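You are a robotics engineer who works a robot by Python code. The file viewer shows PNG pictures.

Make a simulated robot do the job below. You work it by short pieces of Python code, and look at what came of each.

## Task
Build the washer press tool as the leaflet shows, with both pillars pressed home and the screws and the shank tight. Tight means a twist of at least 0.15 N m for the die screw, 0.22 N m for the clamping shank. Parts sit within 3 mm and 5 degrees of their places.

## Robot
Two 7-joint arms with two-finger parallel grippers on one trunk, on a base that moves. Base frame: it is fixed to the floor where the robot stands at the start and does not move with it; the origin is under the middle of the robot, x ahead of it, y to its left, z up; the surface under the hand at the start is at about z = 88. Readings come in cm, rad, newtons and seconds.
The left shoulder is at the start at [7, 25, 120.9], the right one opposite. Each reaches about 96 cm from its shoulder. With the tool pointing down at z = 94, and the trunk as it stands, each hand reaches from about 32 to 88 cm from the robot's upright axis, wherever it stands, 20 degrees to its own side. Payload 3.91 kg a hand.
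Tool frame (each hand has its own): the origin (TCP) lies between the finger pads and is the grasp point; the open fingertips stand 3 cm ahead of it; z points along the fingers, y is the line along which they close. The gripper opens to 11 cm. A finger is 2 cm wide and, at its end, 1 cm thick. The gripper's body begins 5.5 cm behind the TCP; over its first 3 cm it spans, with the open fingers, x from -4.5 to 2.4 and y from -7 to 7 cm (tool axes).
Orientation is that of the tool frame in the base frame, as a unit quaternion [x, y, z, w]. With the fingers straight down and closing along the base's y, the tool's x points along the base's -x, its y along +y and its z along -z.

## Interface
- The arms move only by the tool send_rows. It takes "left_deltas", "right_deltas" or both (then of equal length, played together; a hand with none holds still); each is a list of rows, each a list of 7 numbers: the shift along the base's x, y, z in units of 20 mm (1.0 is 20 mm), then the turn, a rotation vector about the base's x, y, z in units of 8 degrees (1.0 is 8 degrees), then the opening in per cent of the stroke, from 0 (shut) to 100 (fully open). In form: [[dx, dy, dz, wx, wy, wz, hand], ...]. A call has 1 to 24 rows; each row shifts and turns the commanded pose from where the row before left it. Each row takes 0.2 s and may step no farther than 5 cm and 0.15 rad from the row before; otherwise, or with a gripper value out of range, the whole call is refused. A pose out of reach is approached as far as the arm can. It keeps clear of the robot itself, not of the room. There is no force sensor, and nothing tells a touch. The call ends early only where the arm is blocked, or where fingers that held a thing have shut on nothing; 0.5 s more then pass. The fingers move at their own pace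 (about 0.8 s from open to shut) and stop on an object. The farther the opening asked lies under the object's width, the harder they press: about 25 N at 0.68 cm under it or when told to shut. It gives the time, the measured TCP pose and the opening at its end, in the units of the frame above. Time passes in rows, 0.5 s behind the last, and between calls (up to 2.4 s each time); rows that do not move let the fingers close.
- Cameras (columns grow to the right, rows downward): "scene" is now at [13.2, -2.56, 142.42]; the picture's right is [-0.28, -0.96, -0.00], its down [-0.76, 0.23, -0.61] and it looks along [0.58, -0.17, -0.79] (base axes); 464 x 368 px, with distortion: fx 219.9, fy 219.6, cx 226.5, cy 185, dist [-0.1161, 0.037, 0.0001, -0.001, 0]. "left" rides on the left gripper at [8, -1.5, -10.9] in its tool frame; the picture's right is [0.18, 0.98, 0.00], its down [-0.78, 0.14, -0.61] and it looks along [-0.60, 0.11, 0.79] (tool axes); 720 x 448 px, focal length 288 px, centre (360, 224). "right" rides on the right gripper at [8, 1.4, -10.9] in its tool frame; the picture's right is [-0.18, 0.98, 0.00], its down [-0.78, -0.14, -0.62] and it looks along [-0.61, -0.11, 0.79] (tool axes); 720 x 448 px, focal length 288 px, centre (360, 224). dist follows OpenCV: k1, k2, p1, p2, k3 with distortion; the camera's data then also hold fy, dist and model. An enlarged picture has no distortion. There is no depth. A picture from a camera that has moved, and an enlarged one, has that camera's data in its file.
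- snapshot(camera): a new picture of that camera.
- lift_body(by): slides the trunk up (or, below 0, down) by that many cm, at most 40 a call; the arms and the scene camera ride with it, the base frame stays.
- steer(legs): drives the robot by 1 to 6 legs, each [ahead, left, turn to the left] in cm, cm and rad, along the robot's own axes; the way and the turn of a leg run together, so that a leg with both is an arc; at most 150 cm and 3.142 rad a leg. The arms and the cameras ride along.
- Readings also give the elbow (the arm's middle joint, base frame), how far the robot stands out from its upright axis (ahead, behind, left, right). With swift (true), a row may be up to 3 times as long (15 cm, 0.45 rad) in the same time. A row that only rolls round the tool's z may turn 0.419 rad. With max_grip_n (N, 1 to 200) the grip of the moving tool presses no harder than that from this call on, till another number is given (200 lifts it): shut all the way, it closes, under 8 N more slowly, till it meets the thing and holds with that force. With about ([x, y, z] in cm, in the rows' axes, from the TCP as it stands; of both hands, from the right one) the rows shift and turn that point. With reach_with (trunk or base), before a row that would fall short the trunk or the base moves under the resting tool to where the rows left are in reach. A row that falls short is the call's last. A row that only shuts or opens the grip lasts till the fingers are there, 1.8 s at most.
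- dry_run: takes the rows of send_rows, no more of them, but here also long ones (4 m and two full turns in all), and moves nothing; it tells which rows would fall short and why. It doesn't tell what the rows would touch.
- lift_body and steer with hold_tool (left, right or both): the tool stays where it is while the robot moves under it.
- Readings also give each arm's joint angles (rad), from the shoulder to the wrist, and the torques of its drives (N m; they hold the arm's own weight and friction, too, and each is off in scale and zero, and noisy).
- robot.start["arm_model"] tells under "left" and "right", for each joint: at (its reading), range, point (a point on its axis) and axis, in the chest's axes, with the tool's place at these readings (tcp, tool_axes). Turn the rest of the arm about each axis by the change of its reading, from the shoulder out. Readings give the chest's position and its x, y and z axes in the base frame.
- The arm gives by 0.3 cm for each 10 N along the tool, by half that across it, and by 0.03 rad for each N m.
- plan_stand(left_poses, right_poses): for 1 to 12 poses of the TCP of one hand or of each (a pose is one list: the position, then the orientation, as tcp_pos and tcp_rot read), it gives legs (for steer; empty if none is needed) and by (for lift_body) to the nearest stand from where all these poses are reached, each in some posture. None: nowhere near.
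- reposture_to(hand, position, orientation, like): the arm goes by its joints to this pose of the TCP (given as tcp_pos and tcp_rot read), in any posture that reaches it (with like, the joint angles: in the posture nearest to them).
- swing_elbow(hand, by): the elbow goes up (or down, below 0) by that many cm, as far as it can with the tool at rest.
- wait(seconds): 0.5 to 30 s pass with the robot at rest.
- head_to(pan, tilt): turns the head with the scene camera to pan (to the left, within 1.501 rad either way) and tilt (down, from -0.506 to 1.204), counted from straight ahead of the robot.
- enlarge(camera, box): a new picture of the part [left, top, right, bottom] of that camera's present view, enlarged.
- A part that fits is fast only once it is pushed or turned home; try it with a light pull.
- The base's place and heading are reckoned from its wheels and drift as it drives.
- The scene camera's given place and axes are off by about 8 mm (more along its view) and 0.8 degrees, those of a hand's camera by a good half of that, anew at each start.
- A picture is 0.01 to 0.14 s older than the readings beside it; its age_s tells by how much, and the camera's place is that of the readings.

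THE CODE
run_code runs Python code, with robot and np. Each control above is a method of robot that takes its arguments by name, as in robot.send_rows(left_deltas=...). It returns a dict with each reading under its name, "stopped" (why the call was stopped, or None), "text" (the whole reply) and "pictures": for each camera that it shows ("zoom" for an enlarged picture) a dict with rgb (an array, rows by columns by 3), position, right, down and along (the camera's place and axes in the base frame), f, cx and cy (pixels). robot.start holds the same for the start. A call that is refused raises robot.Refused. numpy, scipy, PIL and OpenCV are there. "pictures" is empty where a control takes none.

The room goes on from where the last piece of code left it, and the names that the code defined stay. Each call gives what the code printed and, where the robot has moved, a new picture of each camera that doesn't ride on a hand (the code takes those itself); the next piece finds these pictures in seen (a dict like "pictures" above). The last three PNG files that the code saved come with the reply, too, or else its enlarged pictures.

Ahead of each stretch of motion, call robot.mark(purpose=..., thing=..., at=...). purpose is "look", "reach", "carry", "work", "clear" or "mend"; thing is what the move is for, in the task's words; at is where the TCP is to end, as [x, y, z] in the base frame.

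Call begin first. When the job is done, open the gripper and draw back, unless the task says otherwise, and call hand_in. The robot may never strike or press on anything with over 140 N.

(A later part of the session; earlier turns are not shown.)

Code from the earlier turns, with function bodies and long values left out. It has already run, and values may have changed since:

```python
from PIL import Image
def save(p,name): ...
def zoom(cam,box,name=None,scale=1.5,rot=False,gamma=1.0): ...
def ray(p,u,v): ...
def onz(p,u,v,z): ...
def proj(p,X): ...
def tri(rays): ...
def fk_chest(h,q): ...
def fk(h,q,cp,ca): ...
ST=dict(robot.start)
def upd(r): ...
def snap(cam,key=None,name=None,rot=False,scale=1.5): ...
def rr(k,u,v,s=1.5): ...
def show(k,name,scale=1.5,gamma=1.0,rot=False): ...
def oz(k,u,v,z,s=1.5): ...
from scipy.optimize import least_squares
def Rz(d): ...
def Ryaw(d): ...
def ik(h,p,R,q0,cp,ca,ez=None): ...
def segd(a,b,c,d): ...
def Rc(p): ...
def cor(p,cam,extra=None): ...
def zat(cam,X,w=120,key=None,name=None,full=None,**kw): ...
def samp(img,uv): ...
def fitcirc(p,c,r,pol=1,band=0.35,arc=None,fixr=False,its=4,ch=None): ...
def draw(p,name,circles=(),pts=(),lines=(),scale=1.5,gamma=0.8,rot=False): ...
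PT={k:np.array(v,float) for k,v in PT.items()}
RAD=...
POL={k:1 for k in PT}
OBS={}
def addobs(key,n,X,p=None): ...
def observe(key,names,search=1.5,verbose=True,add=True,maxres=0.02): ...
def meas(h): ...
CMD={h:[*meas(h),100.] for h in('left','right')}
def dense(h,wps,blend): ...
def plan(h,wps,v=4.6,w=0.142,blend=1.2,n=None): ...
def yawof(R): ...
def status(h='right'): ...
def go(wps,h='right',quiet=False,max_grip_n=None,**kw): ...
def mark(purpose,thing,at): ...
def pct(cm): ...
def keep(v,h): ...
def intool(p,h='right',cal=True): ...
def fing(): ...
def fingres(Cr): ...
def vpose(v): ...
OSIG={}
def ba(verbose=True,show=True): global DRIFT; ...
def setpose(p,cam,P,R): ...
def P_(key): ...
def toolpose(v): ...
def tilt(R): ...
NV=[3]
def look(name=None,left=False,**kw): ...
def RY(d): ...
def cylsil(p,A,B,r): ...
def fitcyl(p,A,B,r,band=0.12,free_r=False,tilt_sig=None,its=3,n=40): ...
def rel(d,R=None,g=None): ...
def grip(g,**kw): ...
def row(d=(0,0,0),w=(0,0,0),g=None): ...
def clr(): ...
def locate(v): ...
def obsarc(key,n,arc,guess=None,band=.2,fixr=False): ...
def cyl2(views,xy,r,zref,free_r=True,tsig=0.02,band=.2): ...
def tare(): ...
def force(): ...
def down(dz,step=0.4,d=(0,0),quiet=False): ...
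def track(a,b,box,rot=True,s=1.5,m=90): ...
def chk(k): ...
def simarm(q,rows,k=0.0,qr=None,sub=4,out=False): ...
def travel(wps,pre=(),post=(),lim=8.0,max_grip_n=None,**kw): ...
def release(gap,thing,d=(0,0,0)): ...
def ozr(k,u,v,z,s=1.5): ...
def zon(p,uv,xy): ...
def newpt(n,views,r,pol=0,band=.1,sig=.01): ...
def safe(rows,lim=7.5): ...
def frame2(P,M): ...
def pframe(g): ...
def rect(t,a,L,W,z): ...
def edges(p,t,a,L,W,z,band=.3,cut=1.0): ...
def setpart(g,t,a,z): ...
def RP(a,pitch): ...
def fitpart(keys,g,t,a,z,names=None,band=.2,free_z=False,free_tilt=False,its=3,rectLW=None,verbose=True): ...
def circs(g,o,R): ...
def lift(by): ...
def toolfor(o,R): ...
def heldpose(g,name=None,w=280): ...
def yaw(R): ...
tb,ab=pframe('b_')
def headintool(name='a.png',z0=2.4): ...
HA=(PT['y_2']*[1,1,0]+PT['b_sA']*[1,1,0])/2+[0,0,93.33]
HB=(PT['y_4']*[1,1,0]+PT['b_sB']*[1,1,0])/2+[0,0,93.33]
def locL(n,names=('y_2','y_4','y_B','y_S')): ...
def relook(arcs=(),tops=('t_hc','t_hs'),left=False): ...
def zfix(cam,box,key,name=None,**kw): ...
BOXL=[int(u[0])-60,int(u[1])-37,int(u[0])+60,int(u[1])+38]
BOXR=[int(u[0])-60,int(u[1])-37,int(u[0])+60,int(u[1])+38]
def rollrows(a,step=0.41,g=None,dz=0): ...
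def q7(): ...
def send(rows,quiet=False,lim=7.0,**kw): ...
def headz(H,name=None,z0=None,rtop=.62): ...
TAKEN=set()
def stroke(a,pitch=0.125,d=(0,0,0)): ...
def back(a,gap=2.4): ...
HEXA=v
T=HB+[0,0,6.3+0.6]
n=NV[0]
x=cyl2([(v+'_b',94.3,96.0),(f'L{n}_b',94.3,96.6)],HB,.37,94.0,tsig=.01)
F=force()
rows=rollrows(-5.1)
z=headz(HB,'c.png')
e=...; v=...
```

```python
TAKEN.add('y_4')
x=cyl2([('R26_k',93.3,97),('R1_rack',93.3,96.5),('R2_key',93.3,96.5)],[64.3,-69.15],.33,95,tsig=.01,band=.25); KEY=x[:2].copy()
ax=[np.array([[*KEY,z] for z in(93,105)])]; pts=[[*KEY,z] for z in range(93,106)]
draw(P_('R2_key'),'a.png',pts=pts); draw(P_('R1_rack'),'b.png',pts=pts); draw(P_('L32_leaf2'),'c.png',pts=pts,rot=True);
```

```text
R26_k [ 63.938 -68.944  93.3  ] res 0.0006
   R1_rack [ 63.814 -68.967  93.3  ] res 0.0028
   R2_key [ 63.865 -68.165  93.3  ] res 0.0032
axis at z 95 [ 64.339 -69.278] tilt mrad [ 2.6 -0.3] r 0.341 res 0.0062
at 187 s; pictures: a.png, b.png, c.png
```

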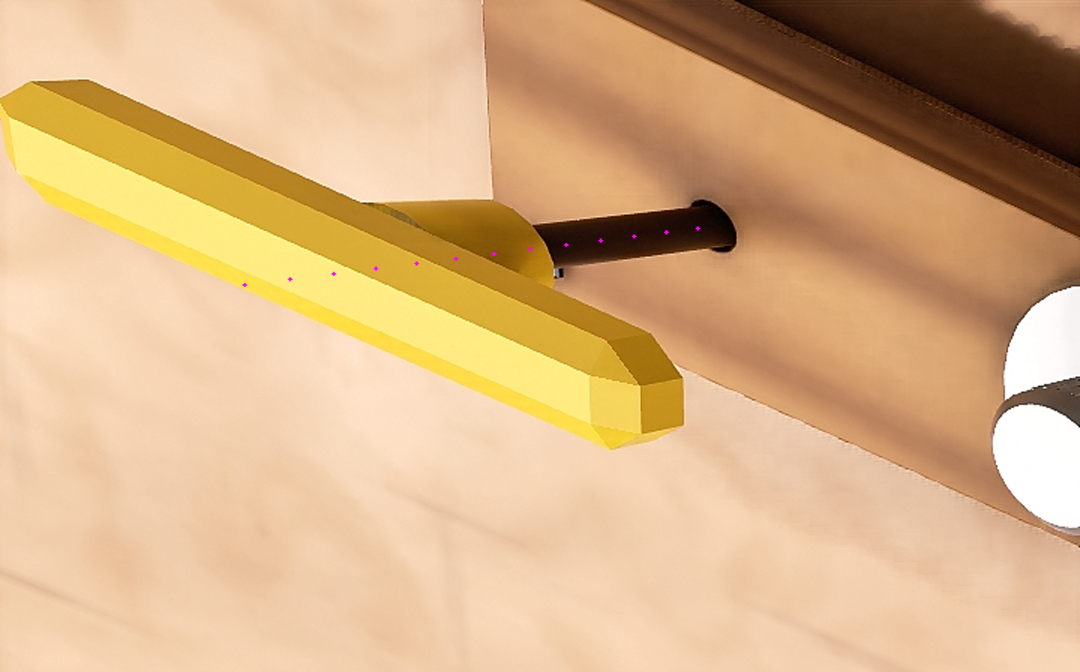

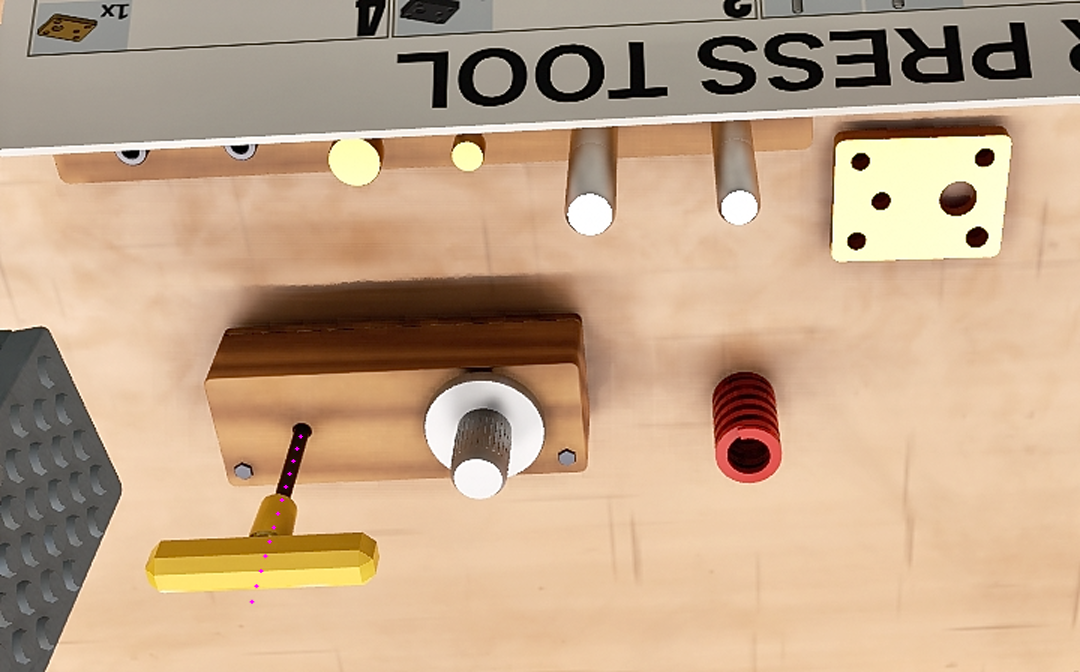

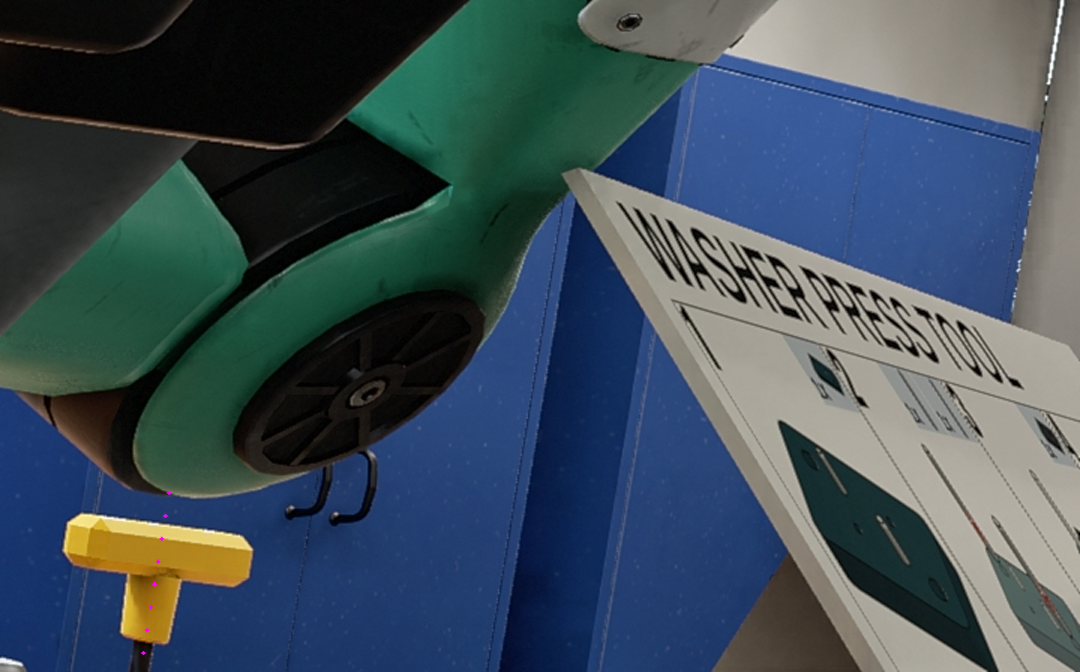

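```python
p=P_('R2_key'); A=oz(p,591,400.5,103.4); B=oz(p,13.5,146,103.4); ak=np.degrees(np.arctan2(*(A-B)[1::-1])); print(A,B,(A+B)/2,ak)
release(2.6,'second die screw',d=(0,0,0))
v=look(); zfix('right',BOXR,v+'_hex'); HEXB=v
G=np.array([*KEY,100.8]); OFFS=np.array([0.35,0.17,-0.13]); c=CMD['right'][0]
wps=[((c[0],c[1],106),RY(-175)),((55,-3,108),RY(-140)),((60,-22,109),RY(ak-180),pct(4)),((63.5,-55,111),),(G+OFFS+[0,1,10.5],),(G+OFFS+[0,0,6],),(G+OFFS+[0,0,0.5],None,pct(3.4))]
mark('reach','T-handle key',G)
travel(wps,post=[row((0,0,-.3),g=pct(3.4)),row((0,0,-.2),g=pct(3.4))],lim=8); print(clr())
v=look('a.png'); zat('right',PT['k_top'],key=v+'_k'); observe(v+'_k','k_',search=.4); print(toolpose(v)[0]-G); headz(HB,'b.png')
```

```text
[ 64.964 -65.211 103.4  ] [ 63.801 -73.57  103.4  ] [ 64.382 -69.391 103.4  ] 82.07331839835575
  rows 29 pred q [ 0.916  1.624 -1.894  1.038 -0.89   0.799 -1.827] elbow [ 39. -57. 145.] [ 40. -57. 145.] min clearance 12.5 end [30.3 20.5] [30.5 20.6]
right t 194.9 pos [ 64.35 -69.21 100.69] err [-0.339 -0.102  0.02 ] rot err mrad [-2.4  5.8  1.1] yaw -97.9 gap 3.36
  q [ 0.883  1.627 -1.855  1.049 -0.909  0.803 -1.81 ] elbow [ 39.58 -57.51 144.77] chest z 144.94 tq [ 1.73 18.03  5.64 -3.35 -0.11  0.3   0.02]
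(np.float64(30.4), np.float64(20.5))
[ 0.057  0.019 -0.062]
locate L48 2 pts, maxres 4.4 mrad [-1.6  0.5  1.7] cm [ 0.189 -0.184 -0.132]
head top over plate 0.852
at 195 s; pictures: scene, a.png, b.png
```

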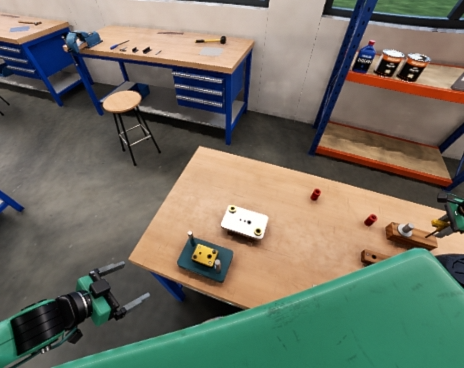

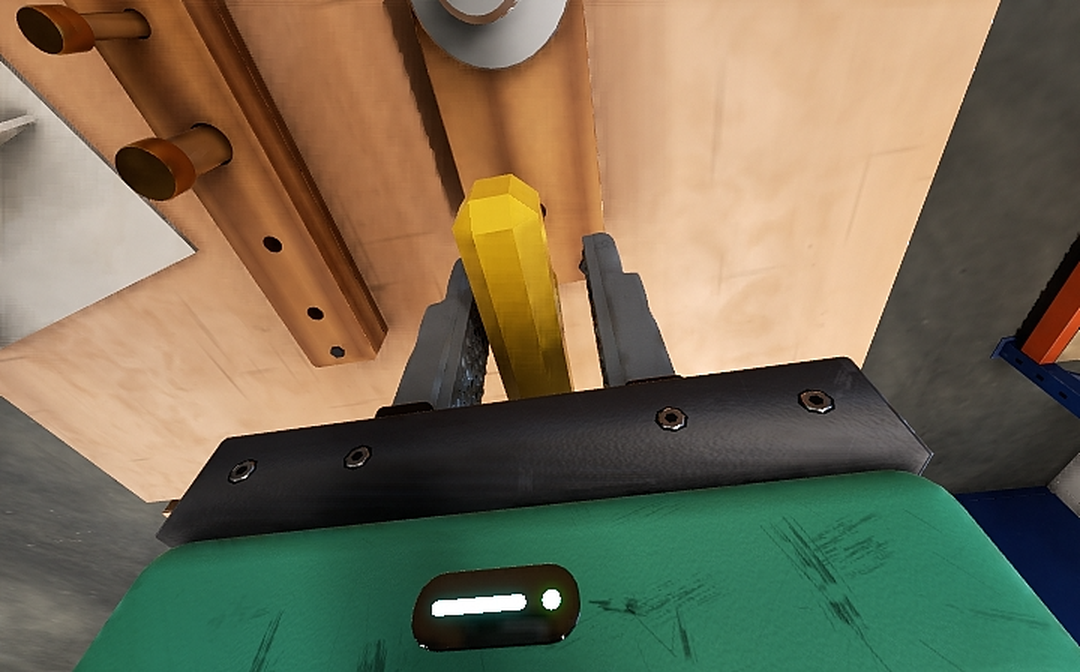

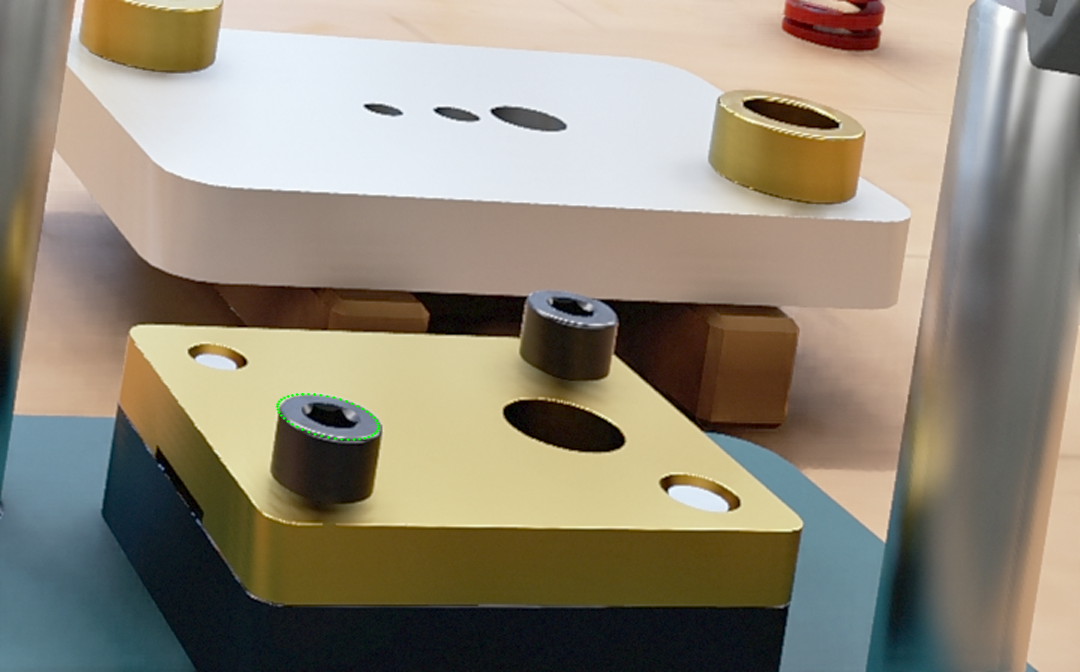

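```python
for k in [k for k in OBS if k[0] in('L48','L43')]: OBS.pop(k)
def topview(p,c,half=0.8,N=480,gamma=.45):
    s=np.linspace(-half,half,N); X=np.array(c)+np.stack([*np.meshgrid(s,-s),np.zeros((N,N))],-1)
    I=np.nan_to_num(samp(p['rgb'].astype(float),proj(p,X.reshape(-1,3)))).reshape(N,N,3); return (255*np.clip(I/160,0,1)**gamma).astype(np.uint8)
def hexfit(key,H,z=.81):
    p=P_(key); best=None
    for dx in(-.12,0,.12):
      for dy in(-.12,0,.12):
        f=fitcirc(p,H+[dx,dy,z],.635,0,band=.1)
        if abs(f['r']-.635)<.03 and (best is None or f['res']<best['res']): best=f
    f=fitcirc(p,best['c'],.375,1,band=.06); c=f['c']; print(key,best['c']-H,c-H,f['r'])
    return p,c
ims=[]
for k,H in((HEXA,HA),(HEXB,HB)):
    p,c=hexfit(k+'_hex',H); ims.append(topview(p,c)); print(yawof(toolpose(k)[1]))
Image.fromarray(np.hstack(ims)).save('a.png')
```

```text
R36_hex [-0.077  0.026  0.81 ] [-0.083  0.026  0.81 ] 0.37897893280425493
179.88664639439503
R46_hex [ 0.079 -0.026  0.81 ] [ 0.076 -0.026  0.81 ] 0.3718178788287785
167.72573110214887
at 195 s; pictures: a.png
```

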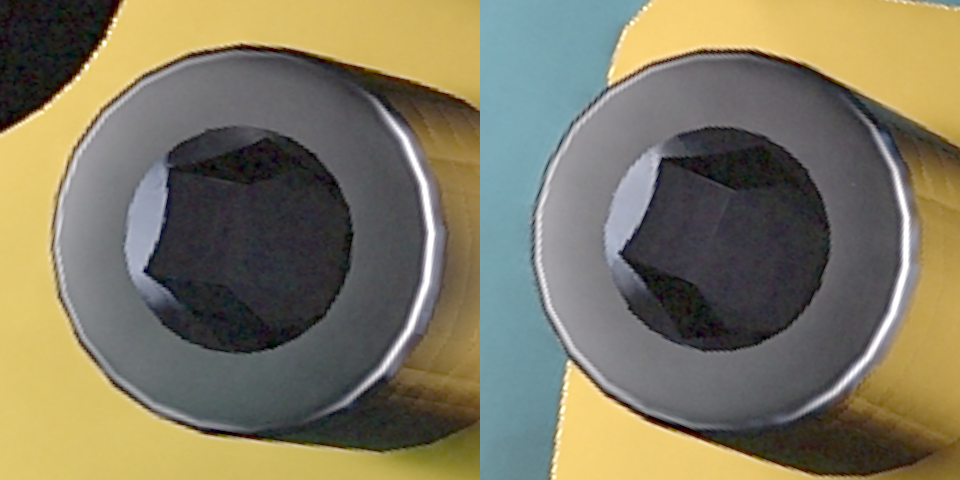

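```python
send({'right':[row((-0.02,-0.05,-0.3),g=pct(3.0)),row((0,0,-0.25),g=pct(2.6)),row(g=0)]})
assert 1.6<ST['right_finger_gap']<2.3
KEYCMD=[CMD['right'][0].copy(),CMD['right'][1].copy()]
v=look(); KEYV=v
for nme in('u_B','u_S'):
    zat('right',PT[nme],key=v+'_u'); p=P_(v+'_u'); f=fitcirc(p,PT[nme],RAD[nme],0,band=.15); print(f['c']-PT[nme],f['r'],f['res'])
    if f['res']<.015: addobs(v+'_u',nme,f['c'])
locate(v); KEYPOSE=toolpose(v); print(KEYPOSE[0],tilt(KEYPOSE[1]))
OFF=np.array([0.38,0.15,-0.1]); T=HA+[0,0,0.82+12.25+0.5]
mark('carry','T-handle key',T)
travel([rel((0,0,8)),((62,-55,112),RY(-88)),((59,-22,114),RY(-55)),((53,0,115),RY(-5)),((*(T+OFF)[:2],115),RY(25)),(T+OFF+[0,0,0.6],RY(32))],post=[row((0,0,-.4)),row((0,0,-.2))],blend=0.9); tare()
v=look('a.png',left=True); n=NV[0]; print(toolpose(v)[0]-T,tilt(toolpose(v)[1]),clr())
zat('left',HA+[-.8,1.5,1.8],key=f'L{n}_b',name='b.png',rot=True,gamma=.6); zat('right',HA+[0,0,1],key=v+'_b',name='c.png',gamma=.6);
```

```text
right t 196.2 pos [ 64.28 -69.39 100.21] err [-0.389 -0.232  0.09 ] rot err mrad [ 1.3 -1.5  1.1] yaw -97.9 gap 1.76
  q [ 0.876  1.62  -1.868  1.04  -0.881  0.787 -1.829] elbow [ 39.67 -57.6  144.63] chest z 144.94 tq [ 1.47 17.71  5.46 -4.29  0.02  0.26 -0.04]
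[0.017 0.039 0.   ] 0.9992830045296234 0.001661787891564237
[0.03  0.033 0.   ] 0.5996135750757863 0.00132095359025175
locate R49 2 pts, maxres 0.6 mrad [0.2 0.  0.5] cm [-0.003 -0.035  0.021]
[ 64.314 -69.413 100.241] [0.7 2.6]
  rows 28 pred q [ 1.036  0.535 -1.541  2.067 -2.089  1.57  -1.693] elbow [ 57. -24. 127.] [ 56. -24. 126.] min clearance 19.7 end [20.7 23.2] [19.8 22.3]
right t 204.3 pos [ 43.27   9.95 106.83] err [-0.26 -0.36  0.03] rot err mrad [-3.   3.3  2.8] yaw 32.2 gap 1.76
  q [ 1.058  0.541 -1.564  2.068 -2.08   1.555 -1.689] elbow [ 57.34 -24.45 127.73] chest z 144.86 tq [13.43  2.57  8.19  7.46  0.07  0.17  0.  ]
[ 0.12  -0.146 -0.087] [-3.6 -2.2] (np.float64(21.2), np.float64(23.8))
at 204 s; pictures: scene, a.png, b.png, c.png
```

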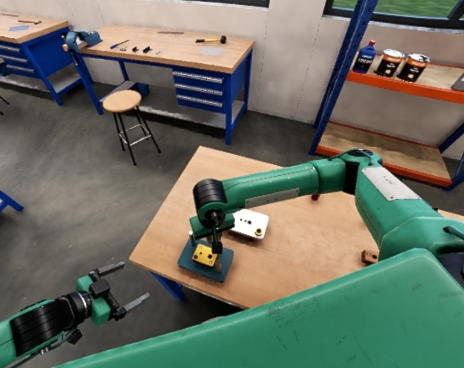

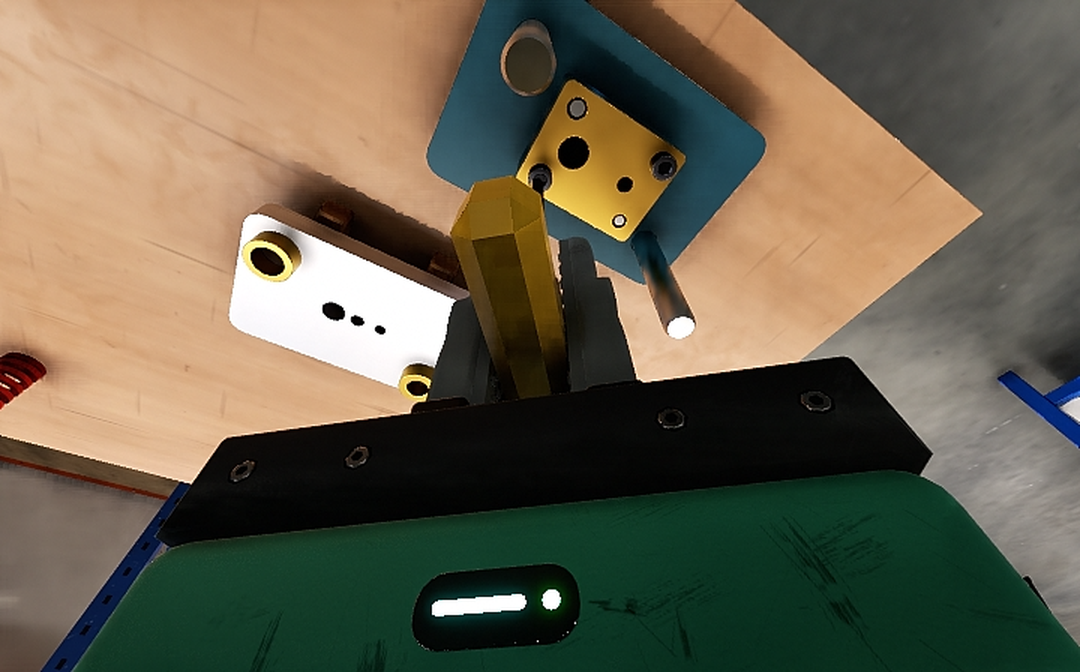

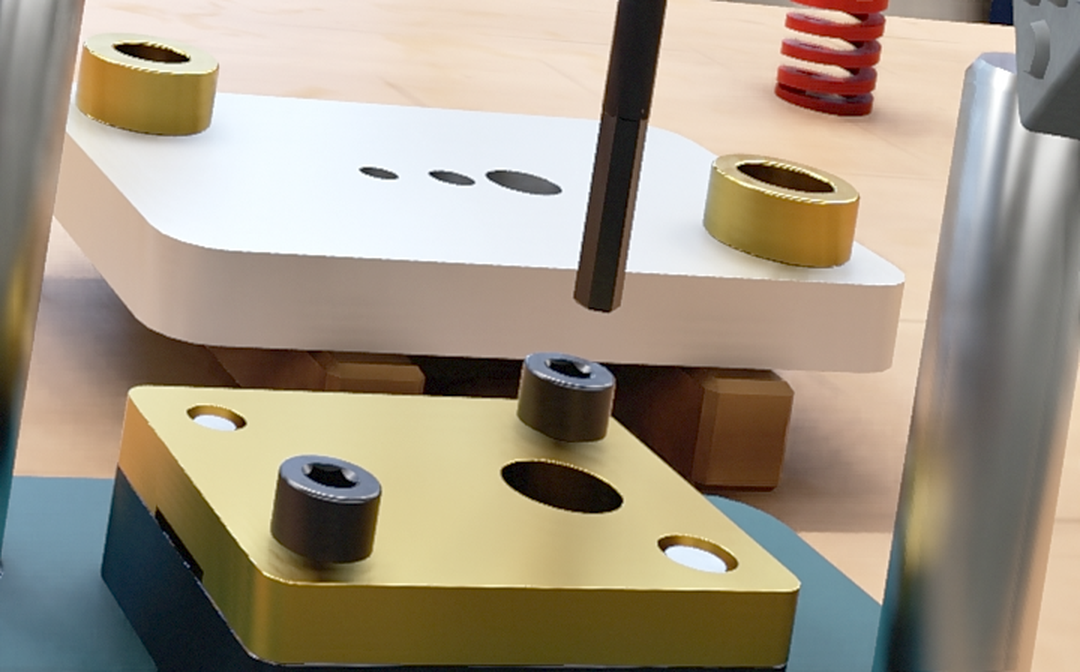

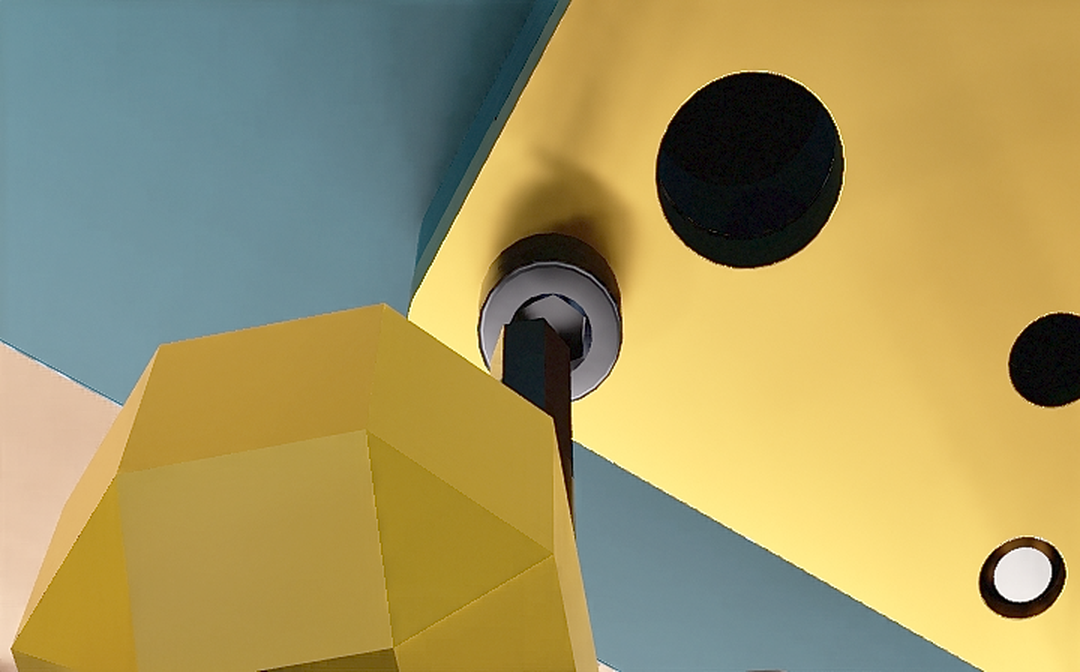

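```python
zat('right',[*tb,93.3],w=130,key=v+'_y'); observe(v+'_y',['y_B','y_S'],search=.4); obsarc(v+'_y','w_B',None,band=.12); obsarc(v+'_y','w_S',None,band=.12)
zat('right',PT['t_hc'],key=v+'_t'); observe(v+'_t',['t_hb','t_hc','t_hs'],search=.5,verbose=False); locate(v)
for nme,H in(('h_A',HA),('h_B',HB)):
    PT[nme]=H+[0,0,.81]; RAD[nme]=.635; POL[nme]=0; OSIG[nme]=.012
p=P_(v+'_y'); fA=fitcirc(P_(v+'_b'),PT['h_A'],.375,1,band=.08,arc=(100,310)); fB=fitcirc(p,PT['h_B'],.375,1,band=.08); print(fA['c']-HA,fA['r'],fA['res'],fB['c']-HB,fB['r'],fB['res'])
observe(f'L{n}_b',['y_B','t_hb','t_hc','t_hs'],search=.5,verbose=True,maxres=.024); locate(f'L{n}')
Pt,Rt=toolpose(v)
def hexpts(c,a,R=.346): return np.array([np.array(c)+R*np.array([np.cos(t),np.sin(t),0]) for t in np.radians(a+30+60*np.arange(7))])
aT=yawof(Rt)+180; pR=P_(v+'_b'); pL=P_(f'L{n}_b')
def fh(x):
    H=hexpts(x[:3],aT+x[3]); uR=proj(pR,H)*1.5; uL=(np.array([720,448])-proj(pL,H))*1.5; r=[]
    for U,ob in((uR,[(505,323),(545,318),(570,350)]),(uL,[(574,298),(621,305),(590,307),(611,312)])):
        for o_ in ob: r+=list((U-o_)[np.linalg.norm(U-o_,axis=1).argmin()])
    return r+[x[3]]
s=least_squares(fh,[*(HA+[.15,-.25,1.8]),0]); print(s.x,np.array(s.fun).round(1)); KT=Rt.T@(s.x[:3]-Pt); print('tip in tool',KT,'off',s.x[:3]-fA['c'])
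a=draw(pR,None,[(fA['c'],.375)],lines=[hexpts(s.x[:3],aT),hexpts(fA['c']-[0,0,.48],46.6,.36)],scale=6,gamma=.5)[900:1700,1800:2600]
b=draw(pL,None,[(fA['c'],.63)],lines=[hexpts(s.x[:3],aT)],scale=6,gamma=.5,rot=True)[900:1700,1950:2750]
Image.fromarray(np.hstack([a,b])).save('a.png')
```

```text
R50_y y_B [41.447 11.398 93.335] r 0.839 res 0.002 n 72 
R50_y y_S [41.916 14.76  93.335] r 0.441 res 0.003 n 72 
R50_y w_B [39.421 10.69  93.246] r 0.382 res 0.001
R50_y w_S [43.923 15.499 93.256] r 0.283 res 0.002
locate R50 7 pts, maxres 2.5 mrad [-0.5 -0.1 -2.1] cm [-0.075  0.019  0.12 ]
[0.065 0.021 0.81 ] 0.40396359913814217 0.008220091333247442 [-0.011  0.017  0.81 ] 0.3413335947202395 0.01345806018148854
L50_b y_B [41.493 11.494 93.335] r 0.826 res 0.011 n 72 
L50_b t_hb [58.059  0.235 91.952] r 0.804 res 0.016 n 72 
L50_b t_hc [58.297  1.918 91.951] r 0.496 res 0.018 n 72 
L50_b t_hs [58.548  3.59  91.95 ] r 0.411 res 0.020 n 72 
locate L50 4 pts, maxres 0.6 mrad [-0.7 -0.5 -2. ] cm [-0.034 -0.018 -0.037]
[43.053  9.945 95.267 -1.099] [-0.2  1.  -0.3 -0.7  0.1 -1.2 -0.6 -0.4  0.   1.  -2.  -0.3  1.  -1.  -1.1]
tip in tool [ 0.11   0.027 11.666] off [-0.162 -0.235  1.127]
at 204 s; pictures: a.png
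```

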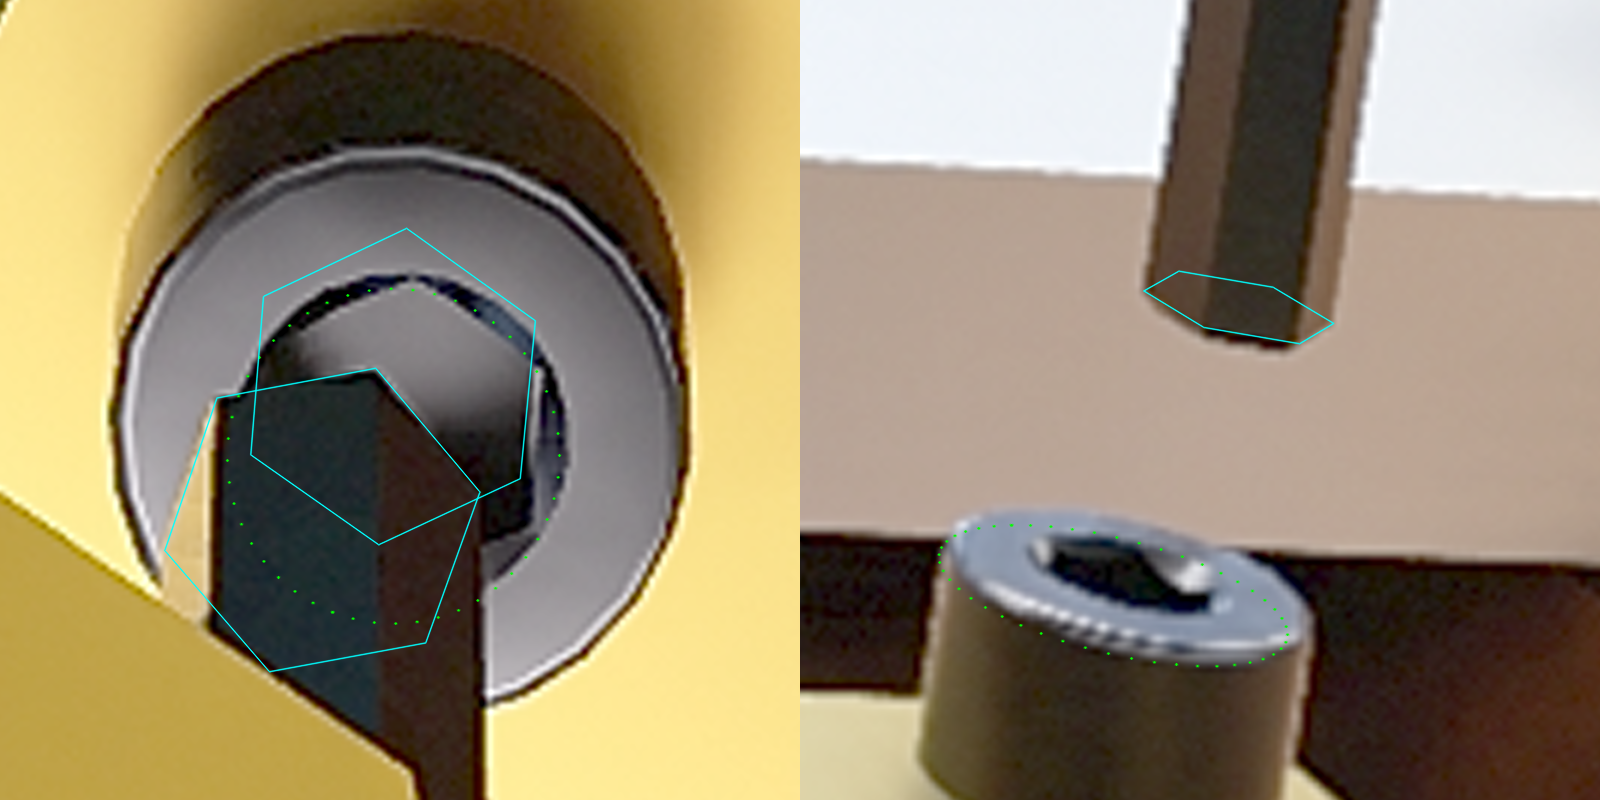

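```python
def keylook(H,hexa,name='a.png'):
    v=look(left=True); n=NV[0]
    zat('right',[*tb,93.3],w=130,key=v+'_y'); p=P_(v+'_y')
    for nme in('y_B','y_S','w_B','w_S'):
        best=None
        for d in([0,0,0],[.12,0,0],[-.12,0,0],[0,.12,0],[0,-.12,0]):
            f=fitcirc(p,PT[nme]+d,RAD[nme],POL[nme],band=.13)
            if f and f['n']>55 and f['res']<.005 and abs(f['r']-RAD[nme])<.02: best=f;break
        if best: addobs(v+'_y',nme,best['c'],p)
    locate(v); Pt,Rt=toolpose(v); tip=Pt+Rt@KT; aT=yawof(Rt)+180
    zat('right',H+[0,0,.8],key=v+'_b'); zat('left',H+[0,0,.8],key=f'L{n}_b'); observe(f'L{n}_b',['y_B'],search=.4,verbose=False,maxres=.024)
    if (f'L{n}','y_B') in OBS: locate(f'L{n}')
    pR=P_(v+'_b'); pL=P_(f'L{n}_b'); f=fitcirc(pR,H+[0,0,.81],.615,-1,band=.06,arc=(aT-100,aT+120)); c=f['c']
    print('head',c-H,'r %.3f'%f['r'],'| tip-head',tip-c,'angle off %.1f'%((aT-hexa+30)%60-30),'tilt',tilt(Rt))
    def crop(p,rot,**kw):
        a=draw(p,None,scale=6,gamma=.5,rot=rot,**kw); u=proj(p,c); u=(np.array([720,448])-u if rot else u)*6; x0=int(np.clip(u[0]-380,0,4320-760)); y0=int(np.clip(u[1]-380,0,2688-760)); return a[y0:y0+760,x0:x0+760]
    Image.fromarray(np.hstack([crop(pR,False,circles=[(c,f['r'])],lines=[hexpts(tip,aT)]),crop(pL,True,circles=[(c,.63)],lines=[hexpts(tip,aT)])])).save(name)
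    return tip-c,v
send({'right':[row((0.05,0.11,-0.4),(0,0,0.126)),row((0.04,0.1,-0.35),(0,0,0.126)),row((0,0,-0.2))]}); tare()
e,v=keylook(HA,46.6)
```

```text
right t 205.1 pos [ 43.36  10.27 105.95] err [-0.26 -0.25  0.1 ] rot err mrad [2.1 5.3 1.4] yaw 46.5 gap 1.76
  q [ 1.082  0.536 -1.611  2.049 -2.079  1.508 -1.934] elbow [ 57.76 -23.76 127.92] chest z 144.86 tq [13.31  2.92  8.34  7.68 -0.14  0.1  -0.03]
locate R51 3 pts, maxres 1.8 mrad [ 0.1  0.1 -0.5] cm [-0.011  0.041 -0.019]
locate L51 1 pts, maxres 0.1 mrad [-0.1  0.2 -0.6] cm [-0.056 -0.064 -0.007]
head [-0.017  0.024  0.81 ] r 0.616 | tip-head [0.06  0.082 0.145] angle off -0.1 tilt [-5.5  2.6]
at 205 s; pictures: scene, a.png
```

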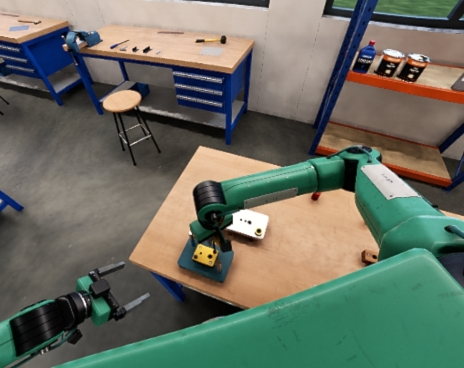

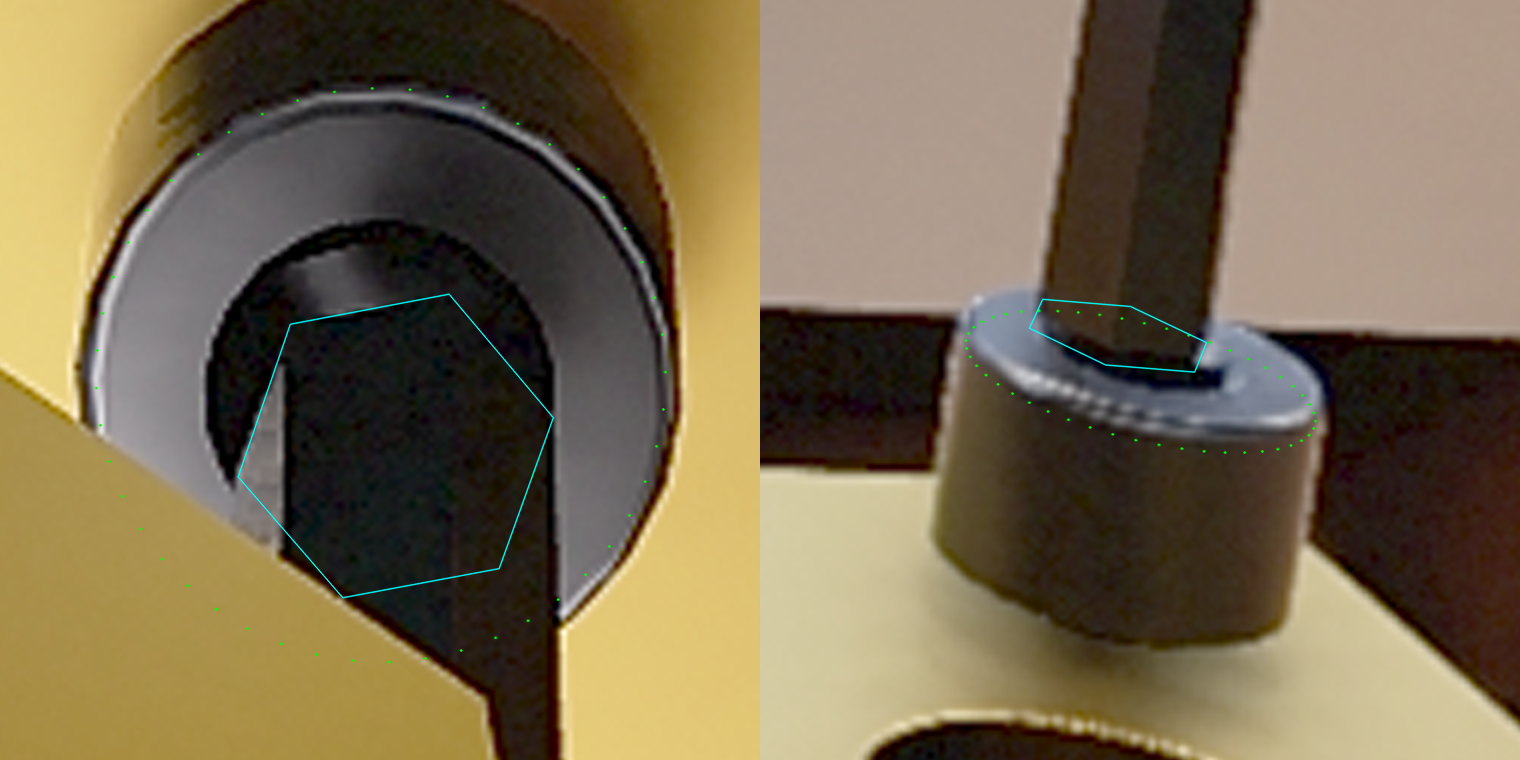

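```python
send({'right':[row((-0.04,-0.06,-0.03))]}); tare()
e,v=keylook(HA,46.6)
```

```text
right t 205.6 pos [ 43.18  10.29 105.93] err [-0.4  -0.17  0.11] rot err mrad [2.9 3.4 1.4] yaw 46.5 gap 1.76
  q [ 1.08   0.538 -1.611  2.054 -2.08   1.508 -1.93 ] elbow [ 57.78 -24.03 128.29] chest z 144.86 tq [12.95  3.17  8.49  8.1  -0.1   0.25  0.02]
locate R52 3 pts, maxres 1.7 mrad [-0.3  0.1 -0.4] cm [-0.001 -0.061 -0.015]
locate L52 1 pts, maxres 0.1 mrad [-0.1  0.2 -0.5] cm [-0.05  -0.052 -0.016]
head [-0.025  0.03   0.81 ] r 0.617 | tip-head [-0.034 -0.018  0.125] angle off -0.2 tilt [-4.6  2.4]
at 206 s; pictures: scene, a.png
```

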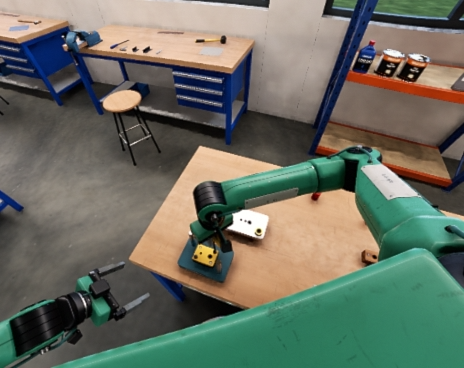

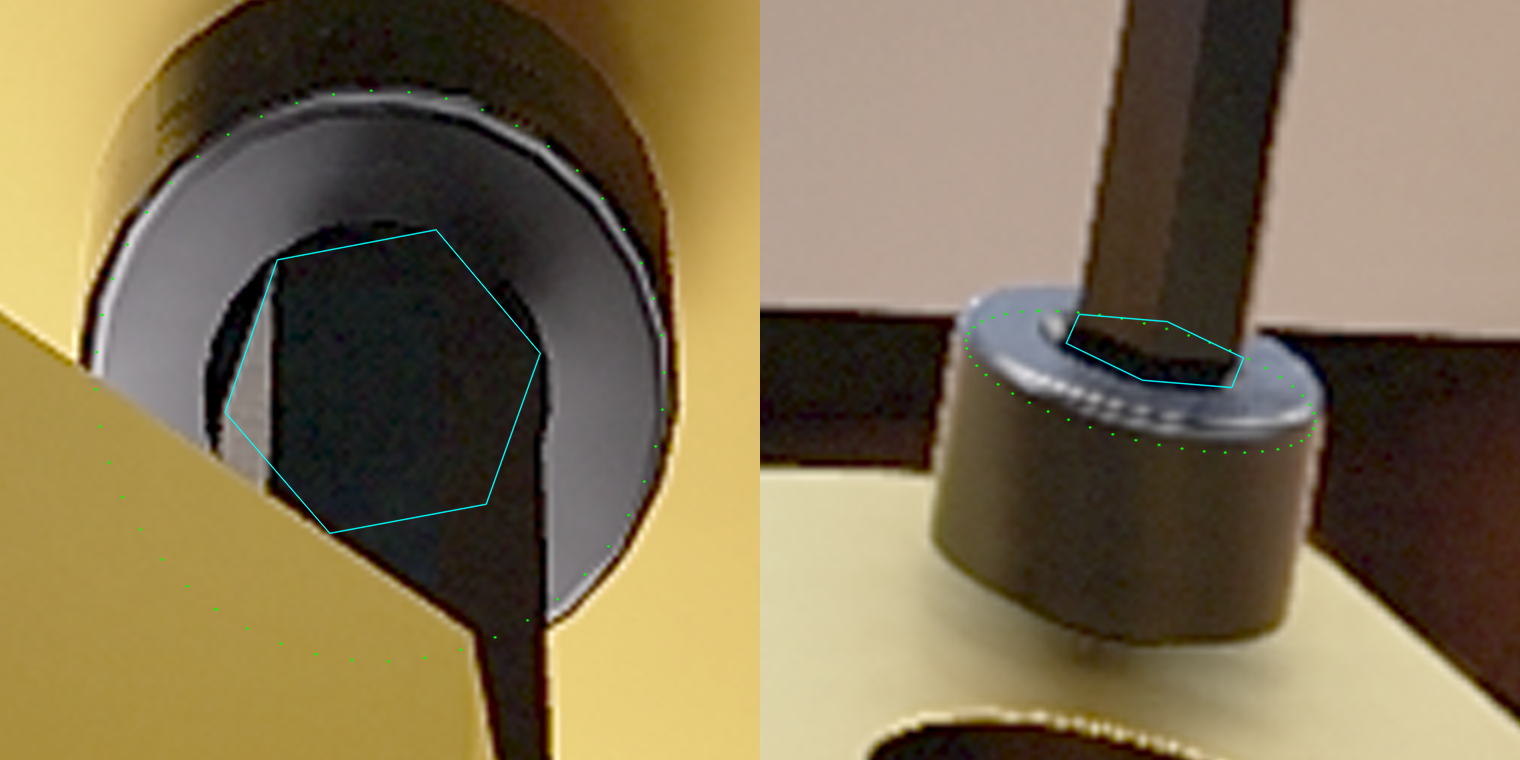

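```python
mark('work','far die screw, with the key',HA+[0,0,12.0])
send({'right':[row((0.022,0.028,-0.06)),row((0,0,-0.1)),row((0,0,-0.15))]}); force()
e,v=keylook(HA,46.6)
```

```text
right t 206.4 pos [ 43.33  10.18 105.88] err [-0.272 -0.308  0.37 ] rot err mrad [ 4.7  4.2 -0.5] yaw 46.4 gap 1.76
  q [ 1.079  0.536 -1.613  2.049 -2.082  1.506 -1.93 ] elbow [ 57.82 -24.13 128.17] chest z 144.87 tq [11.68  2.57  6.52  6.52 -0.07  0.05  0.  ]
  force on tool N [-0.1 -1.7  7. ] dtq7 -0.02
locate R53 3 pts, maxres 1.8 mrad [-0.2  0.  -0.5] cm [ 0.019 -0.008 -0.052]
locate L53 1 pts, maxres 0.1 mrad [-0.1  0.1 -0.5] cm [-0.046 -0.055 -0.003]
head [0.001 0.033 0.81 ] r 0.632 | tip-head [-0.008  0.003 -0.013] angle off -0.2 tilt [-4.9  3.8]
at 206 s; pictures: scene, a.png
```

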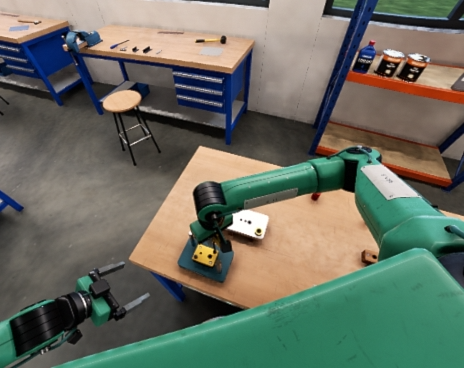

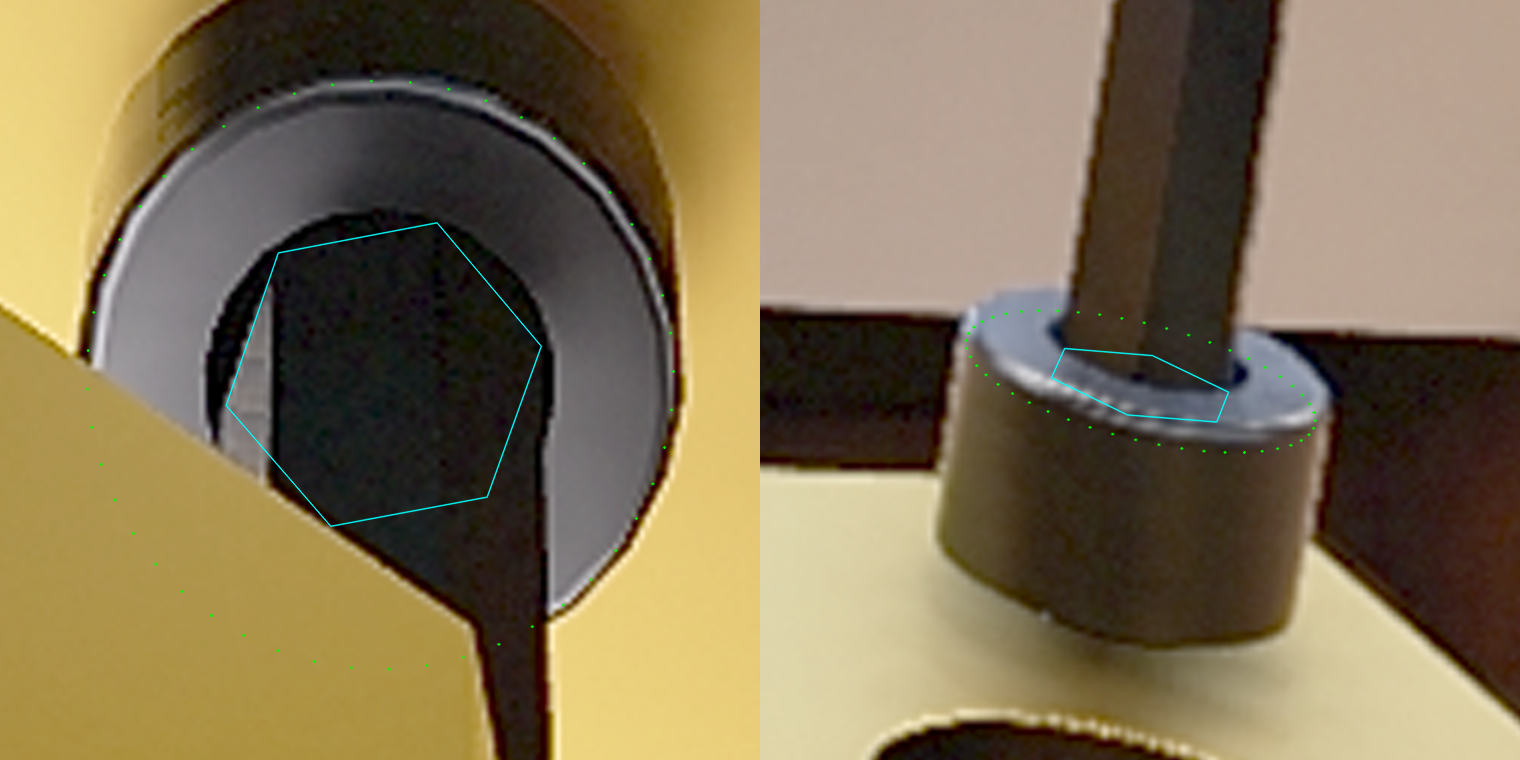

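```python
send({'right':[row((0.02,0.025,0),(0,0,0.04)),row((0,0,-0.03),(0,0,0.04))]+[row((0,0,-0.03),(0,0,-0.04))]*4}); force()
e,v=keylook(HA,46.6)
```

```text
right t 208.0 pos [ 43.25  10.39 105.83] err [-0.372 -0.123  0.47 ] rot err mrad [-4.4  0.4  1.5] yaw 41.9 gap 1.76
  q [ 1.072  0.531 -1.604  2.044 -2.086  1.522 -1.857] elbow [ 57.55 -23.72 127.94] chest z 144.85 tq [12.09  2.99  7.11  5.6  -0.23  0.08  0.01]
  force on tool N [-1.8 -2.4  7.3] dtq7 -0.01
locate R54 3 pts, maxres 1.7 mrad [ 0.   0.1 -0.4] cm [-0.002  0.024 -0.025]
locate L54 1 pts, maxres 0.1 mrad [-0.2  0.1 -0.6] cm [-0.051 -0.062 -0.001]
head [-0.018  0.026  0.81 ] r 0.618 | tip-head [ 0.014  0.031 -0.008] angle off -4.6 tilt [ 0.1 -5.5]
at 208 s; pictures: scene, a.png
```

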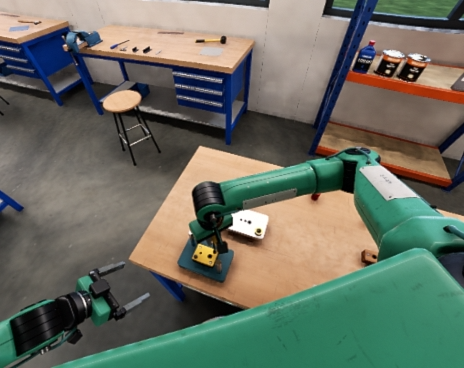

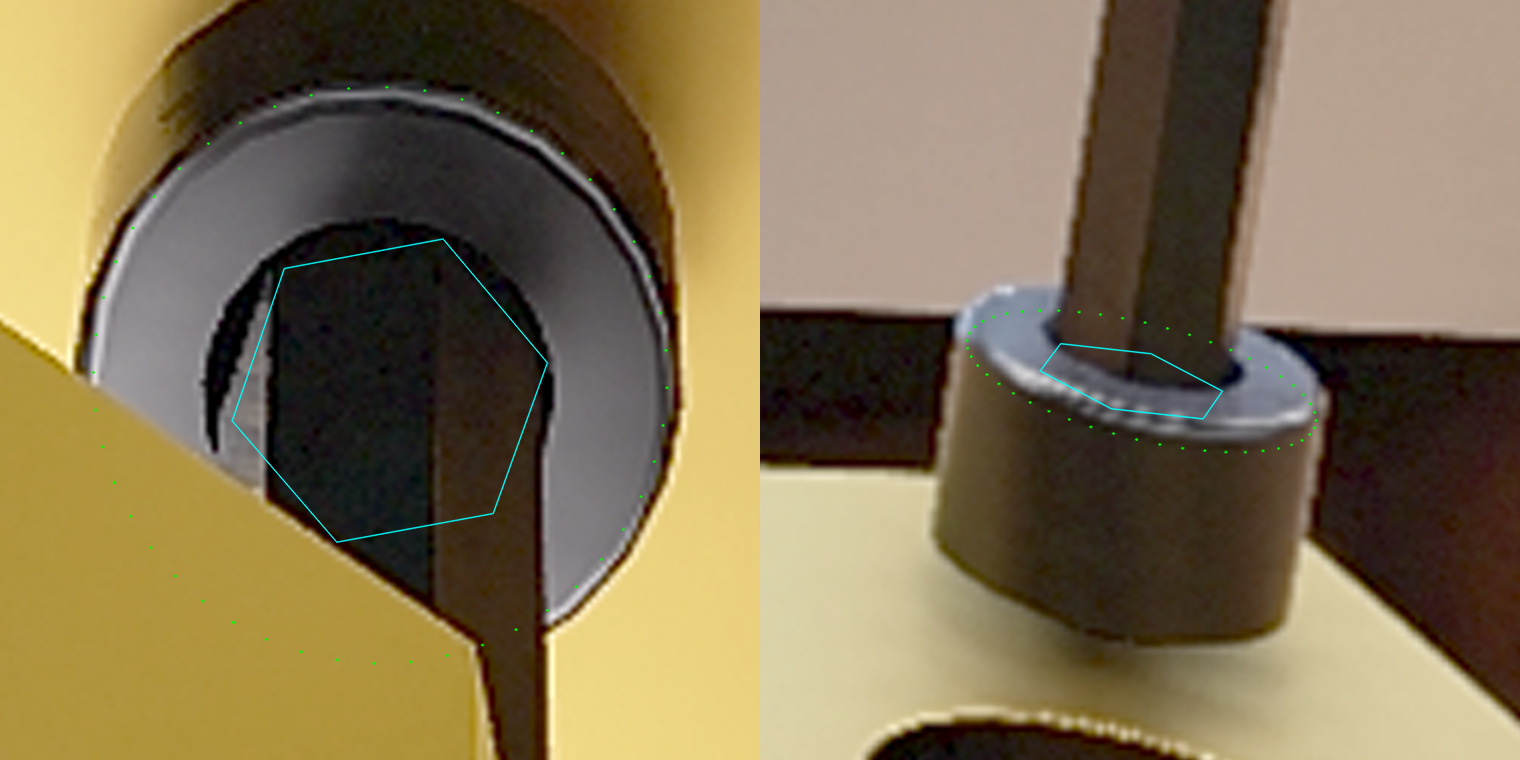

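```python
send({'right':[row((0,0,-0.02),(0,0,0.021))]*4}); force()
e,v=keylook(HA,46.6)
```

```text
right t 209.1 pos [ 43.26  10.38 105.83] err [-0.362 -0.133  0.55 ] rot err mrad [-3.4  2.9  1.8] yaw 46.8 gap 1.76
  q [ 1.082  0.531 -1.616  2.046 -2.08   1.508 -1.936] elbow [ 57.85 -24.   128.24] chest z 144.86 tq [10.96  2.82  5.62  5.2  -0.05 -0.12 -0.1 ]
  force on tool N [-0.8 -2.8 11.3] dtq7 -0.12
locate R55 3 pts, maxres 2.0 mrad [-0.1  0.2 -0.8] cm [-0.008 -0.001 -0.055]
locate L55 1 pts, maxres 0.1 mrad [-0.2  0.1 -0.6] cm [-0.05  -0.06  -0.001]
head [0.005 0.036 0.81 ] r 0.633 | tip-head [-0.011  0.041 -0.002] angle off 0.1 tilt [-3. -2.]
at 209 s; pictures: scene, a.png
```

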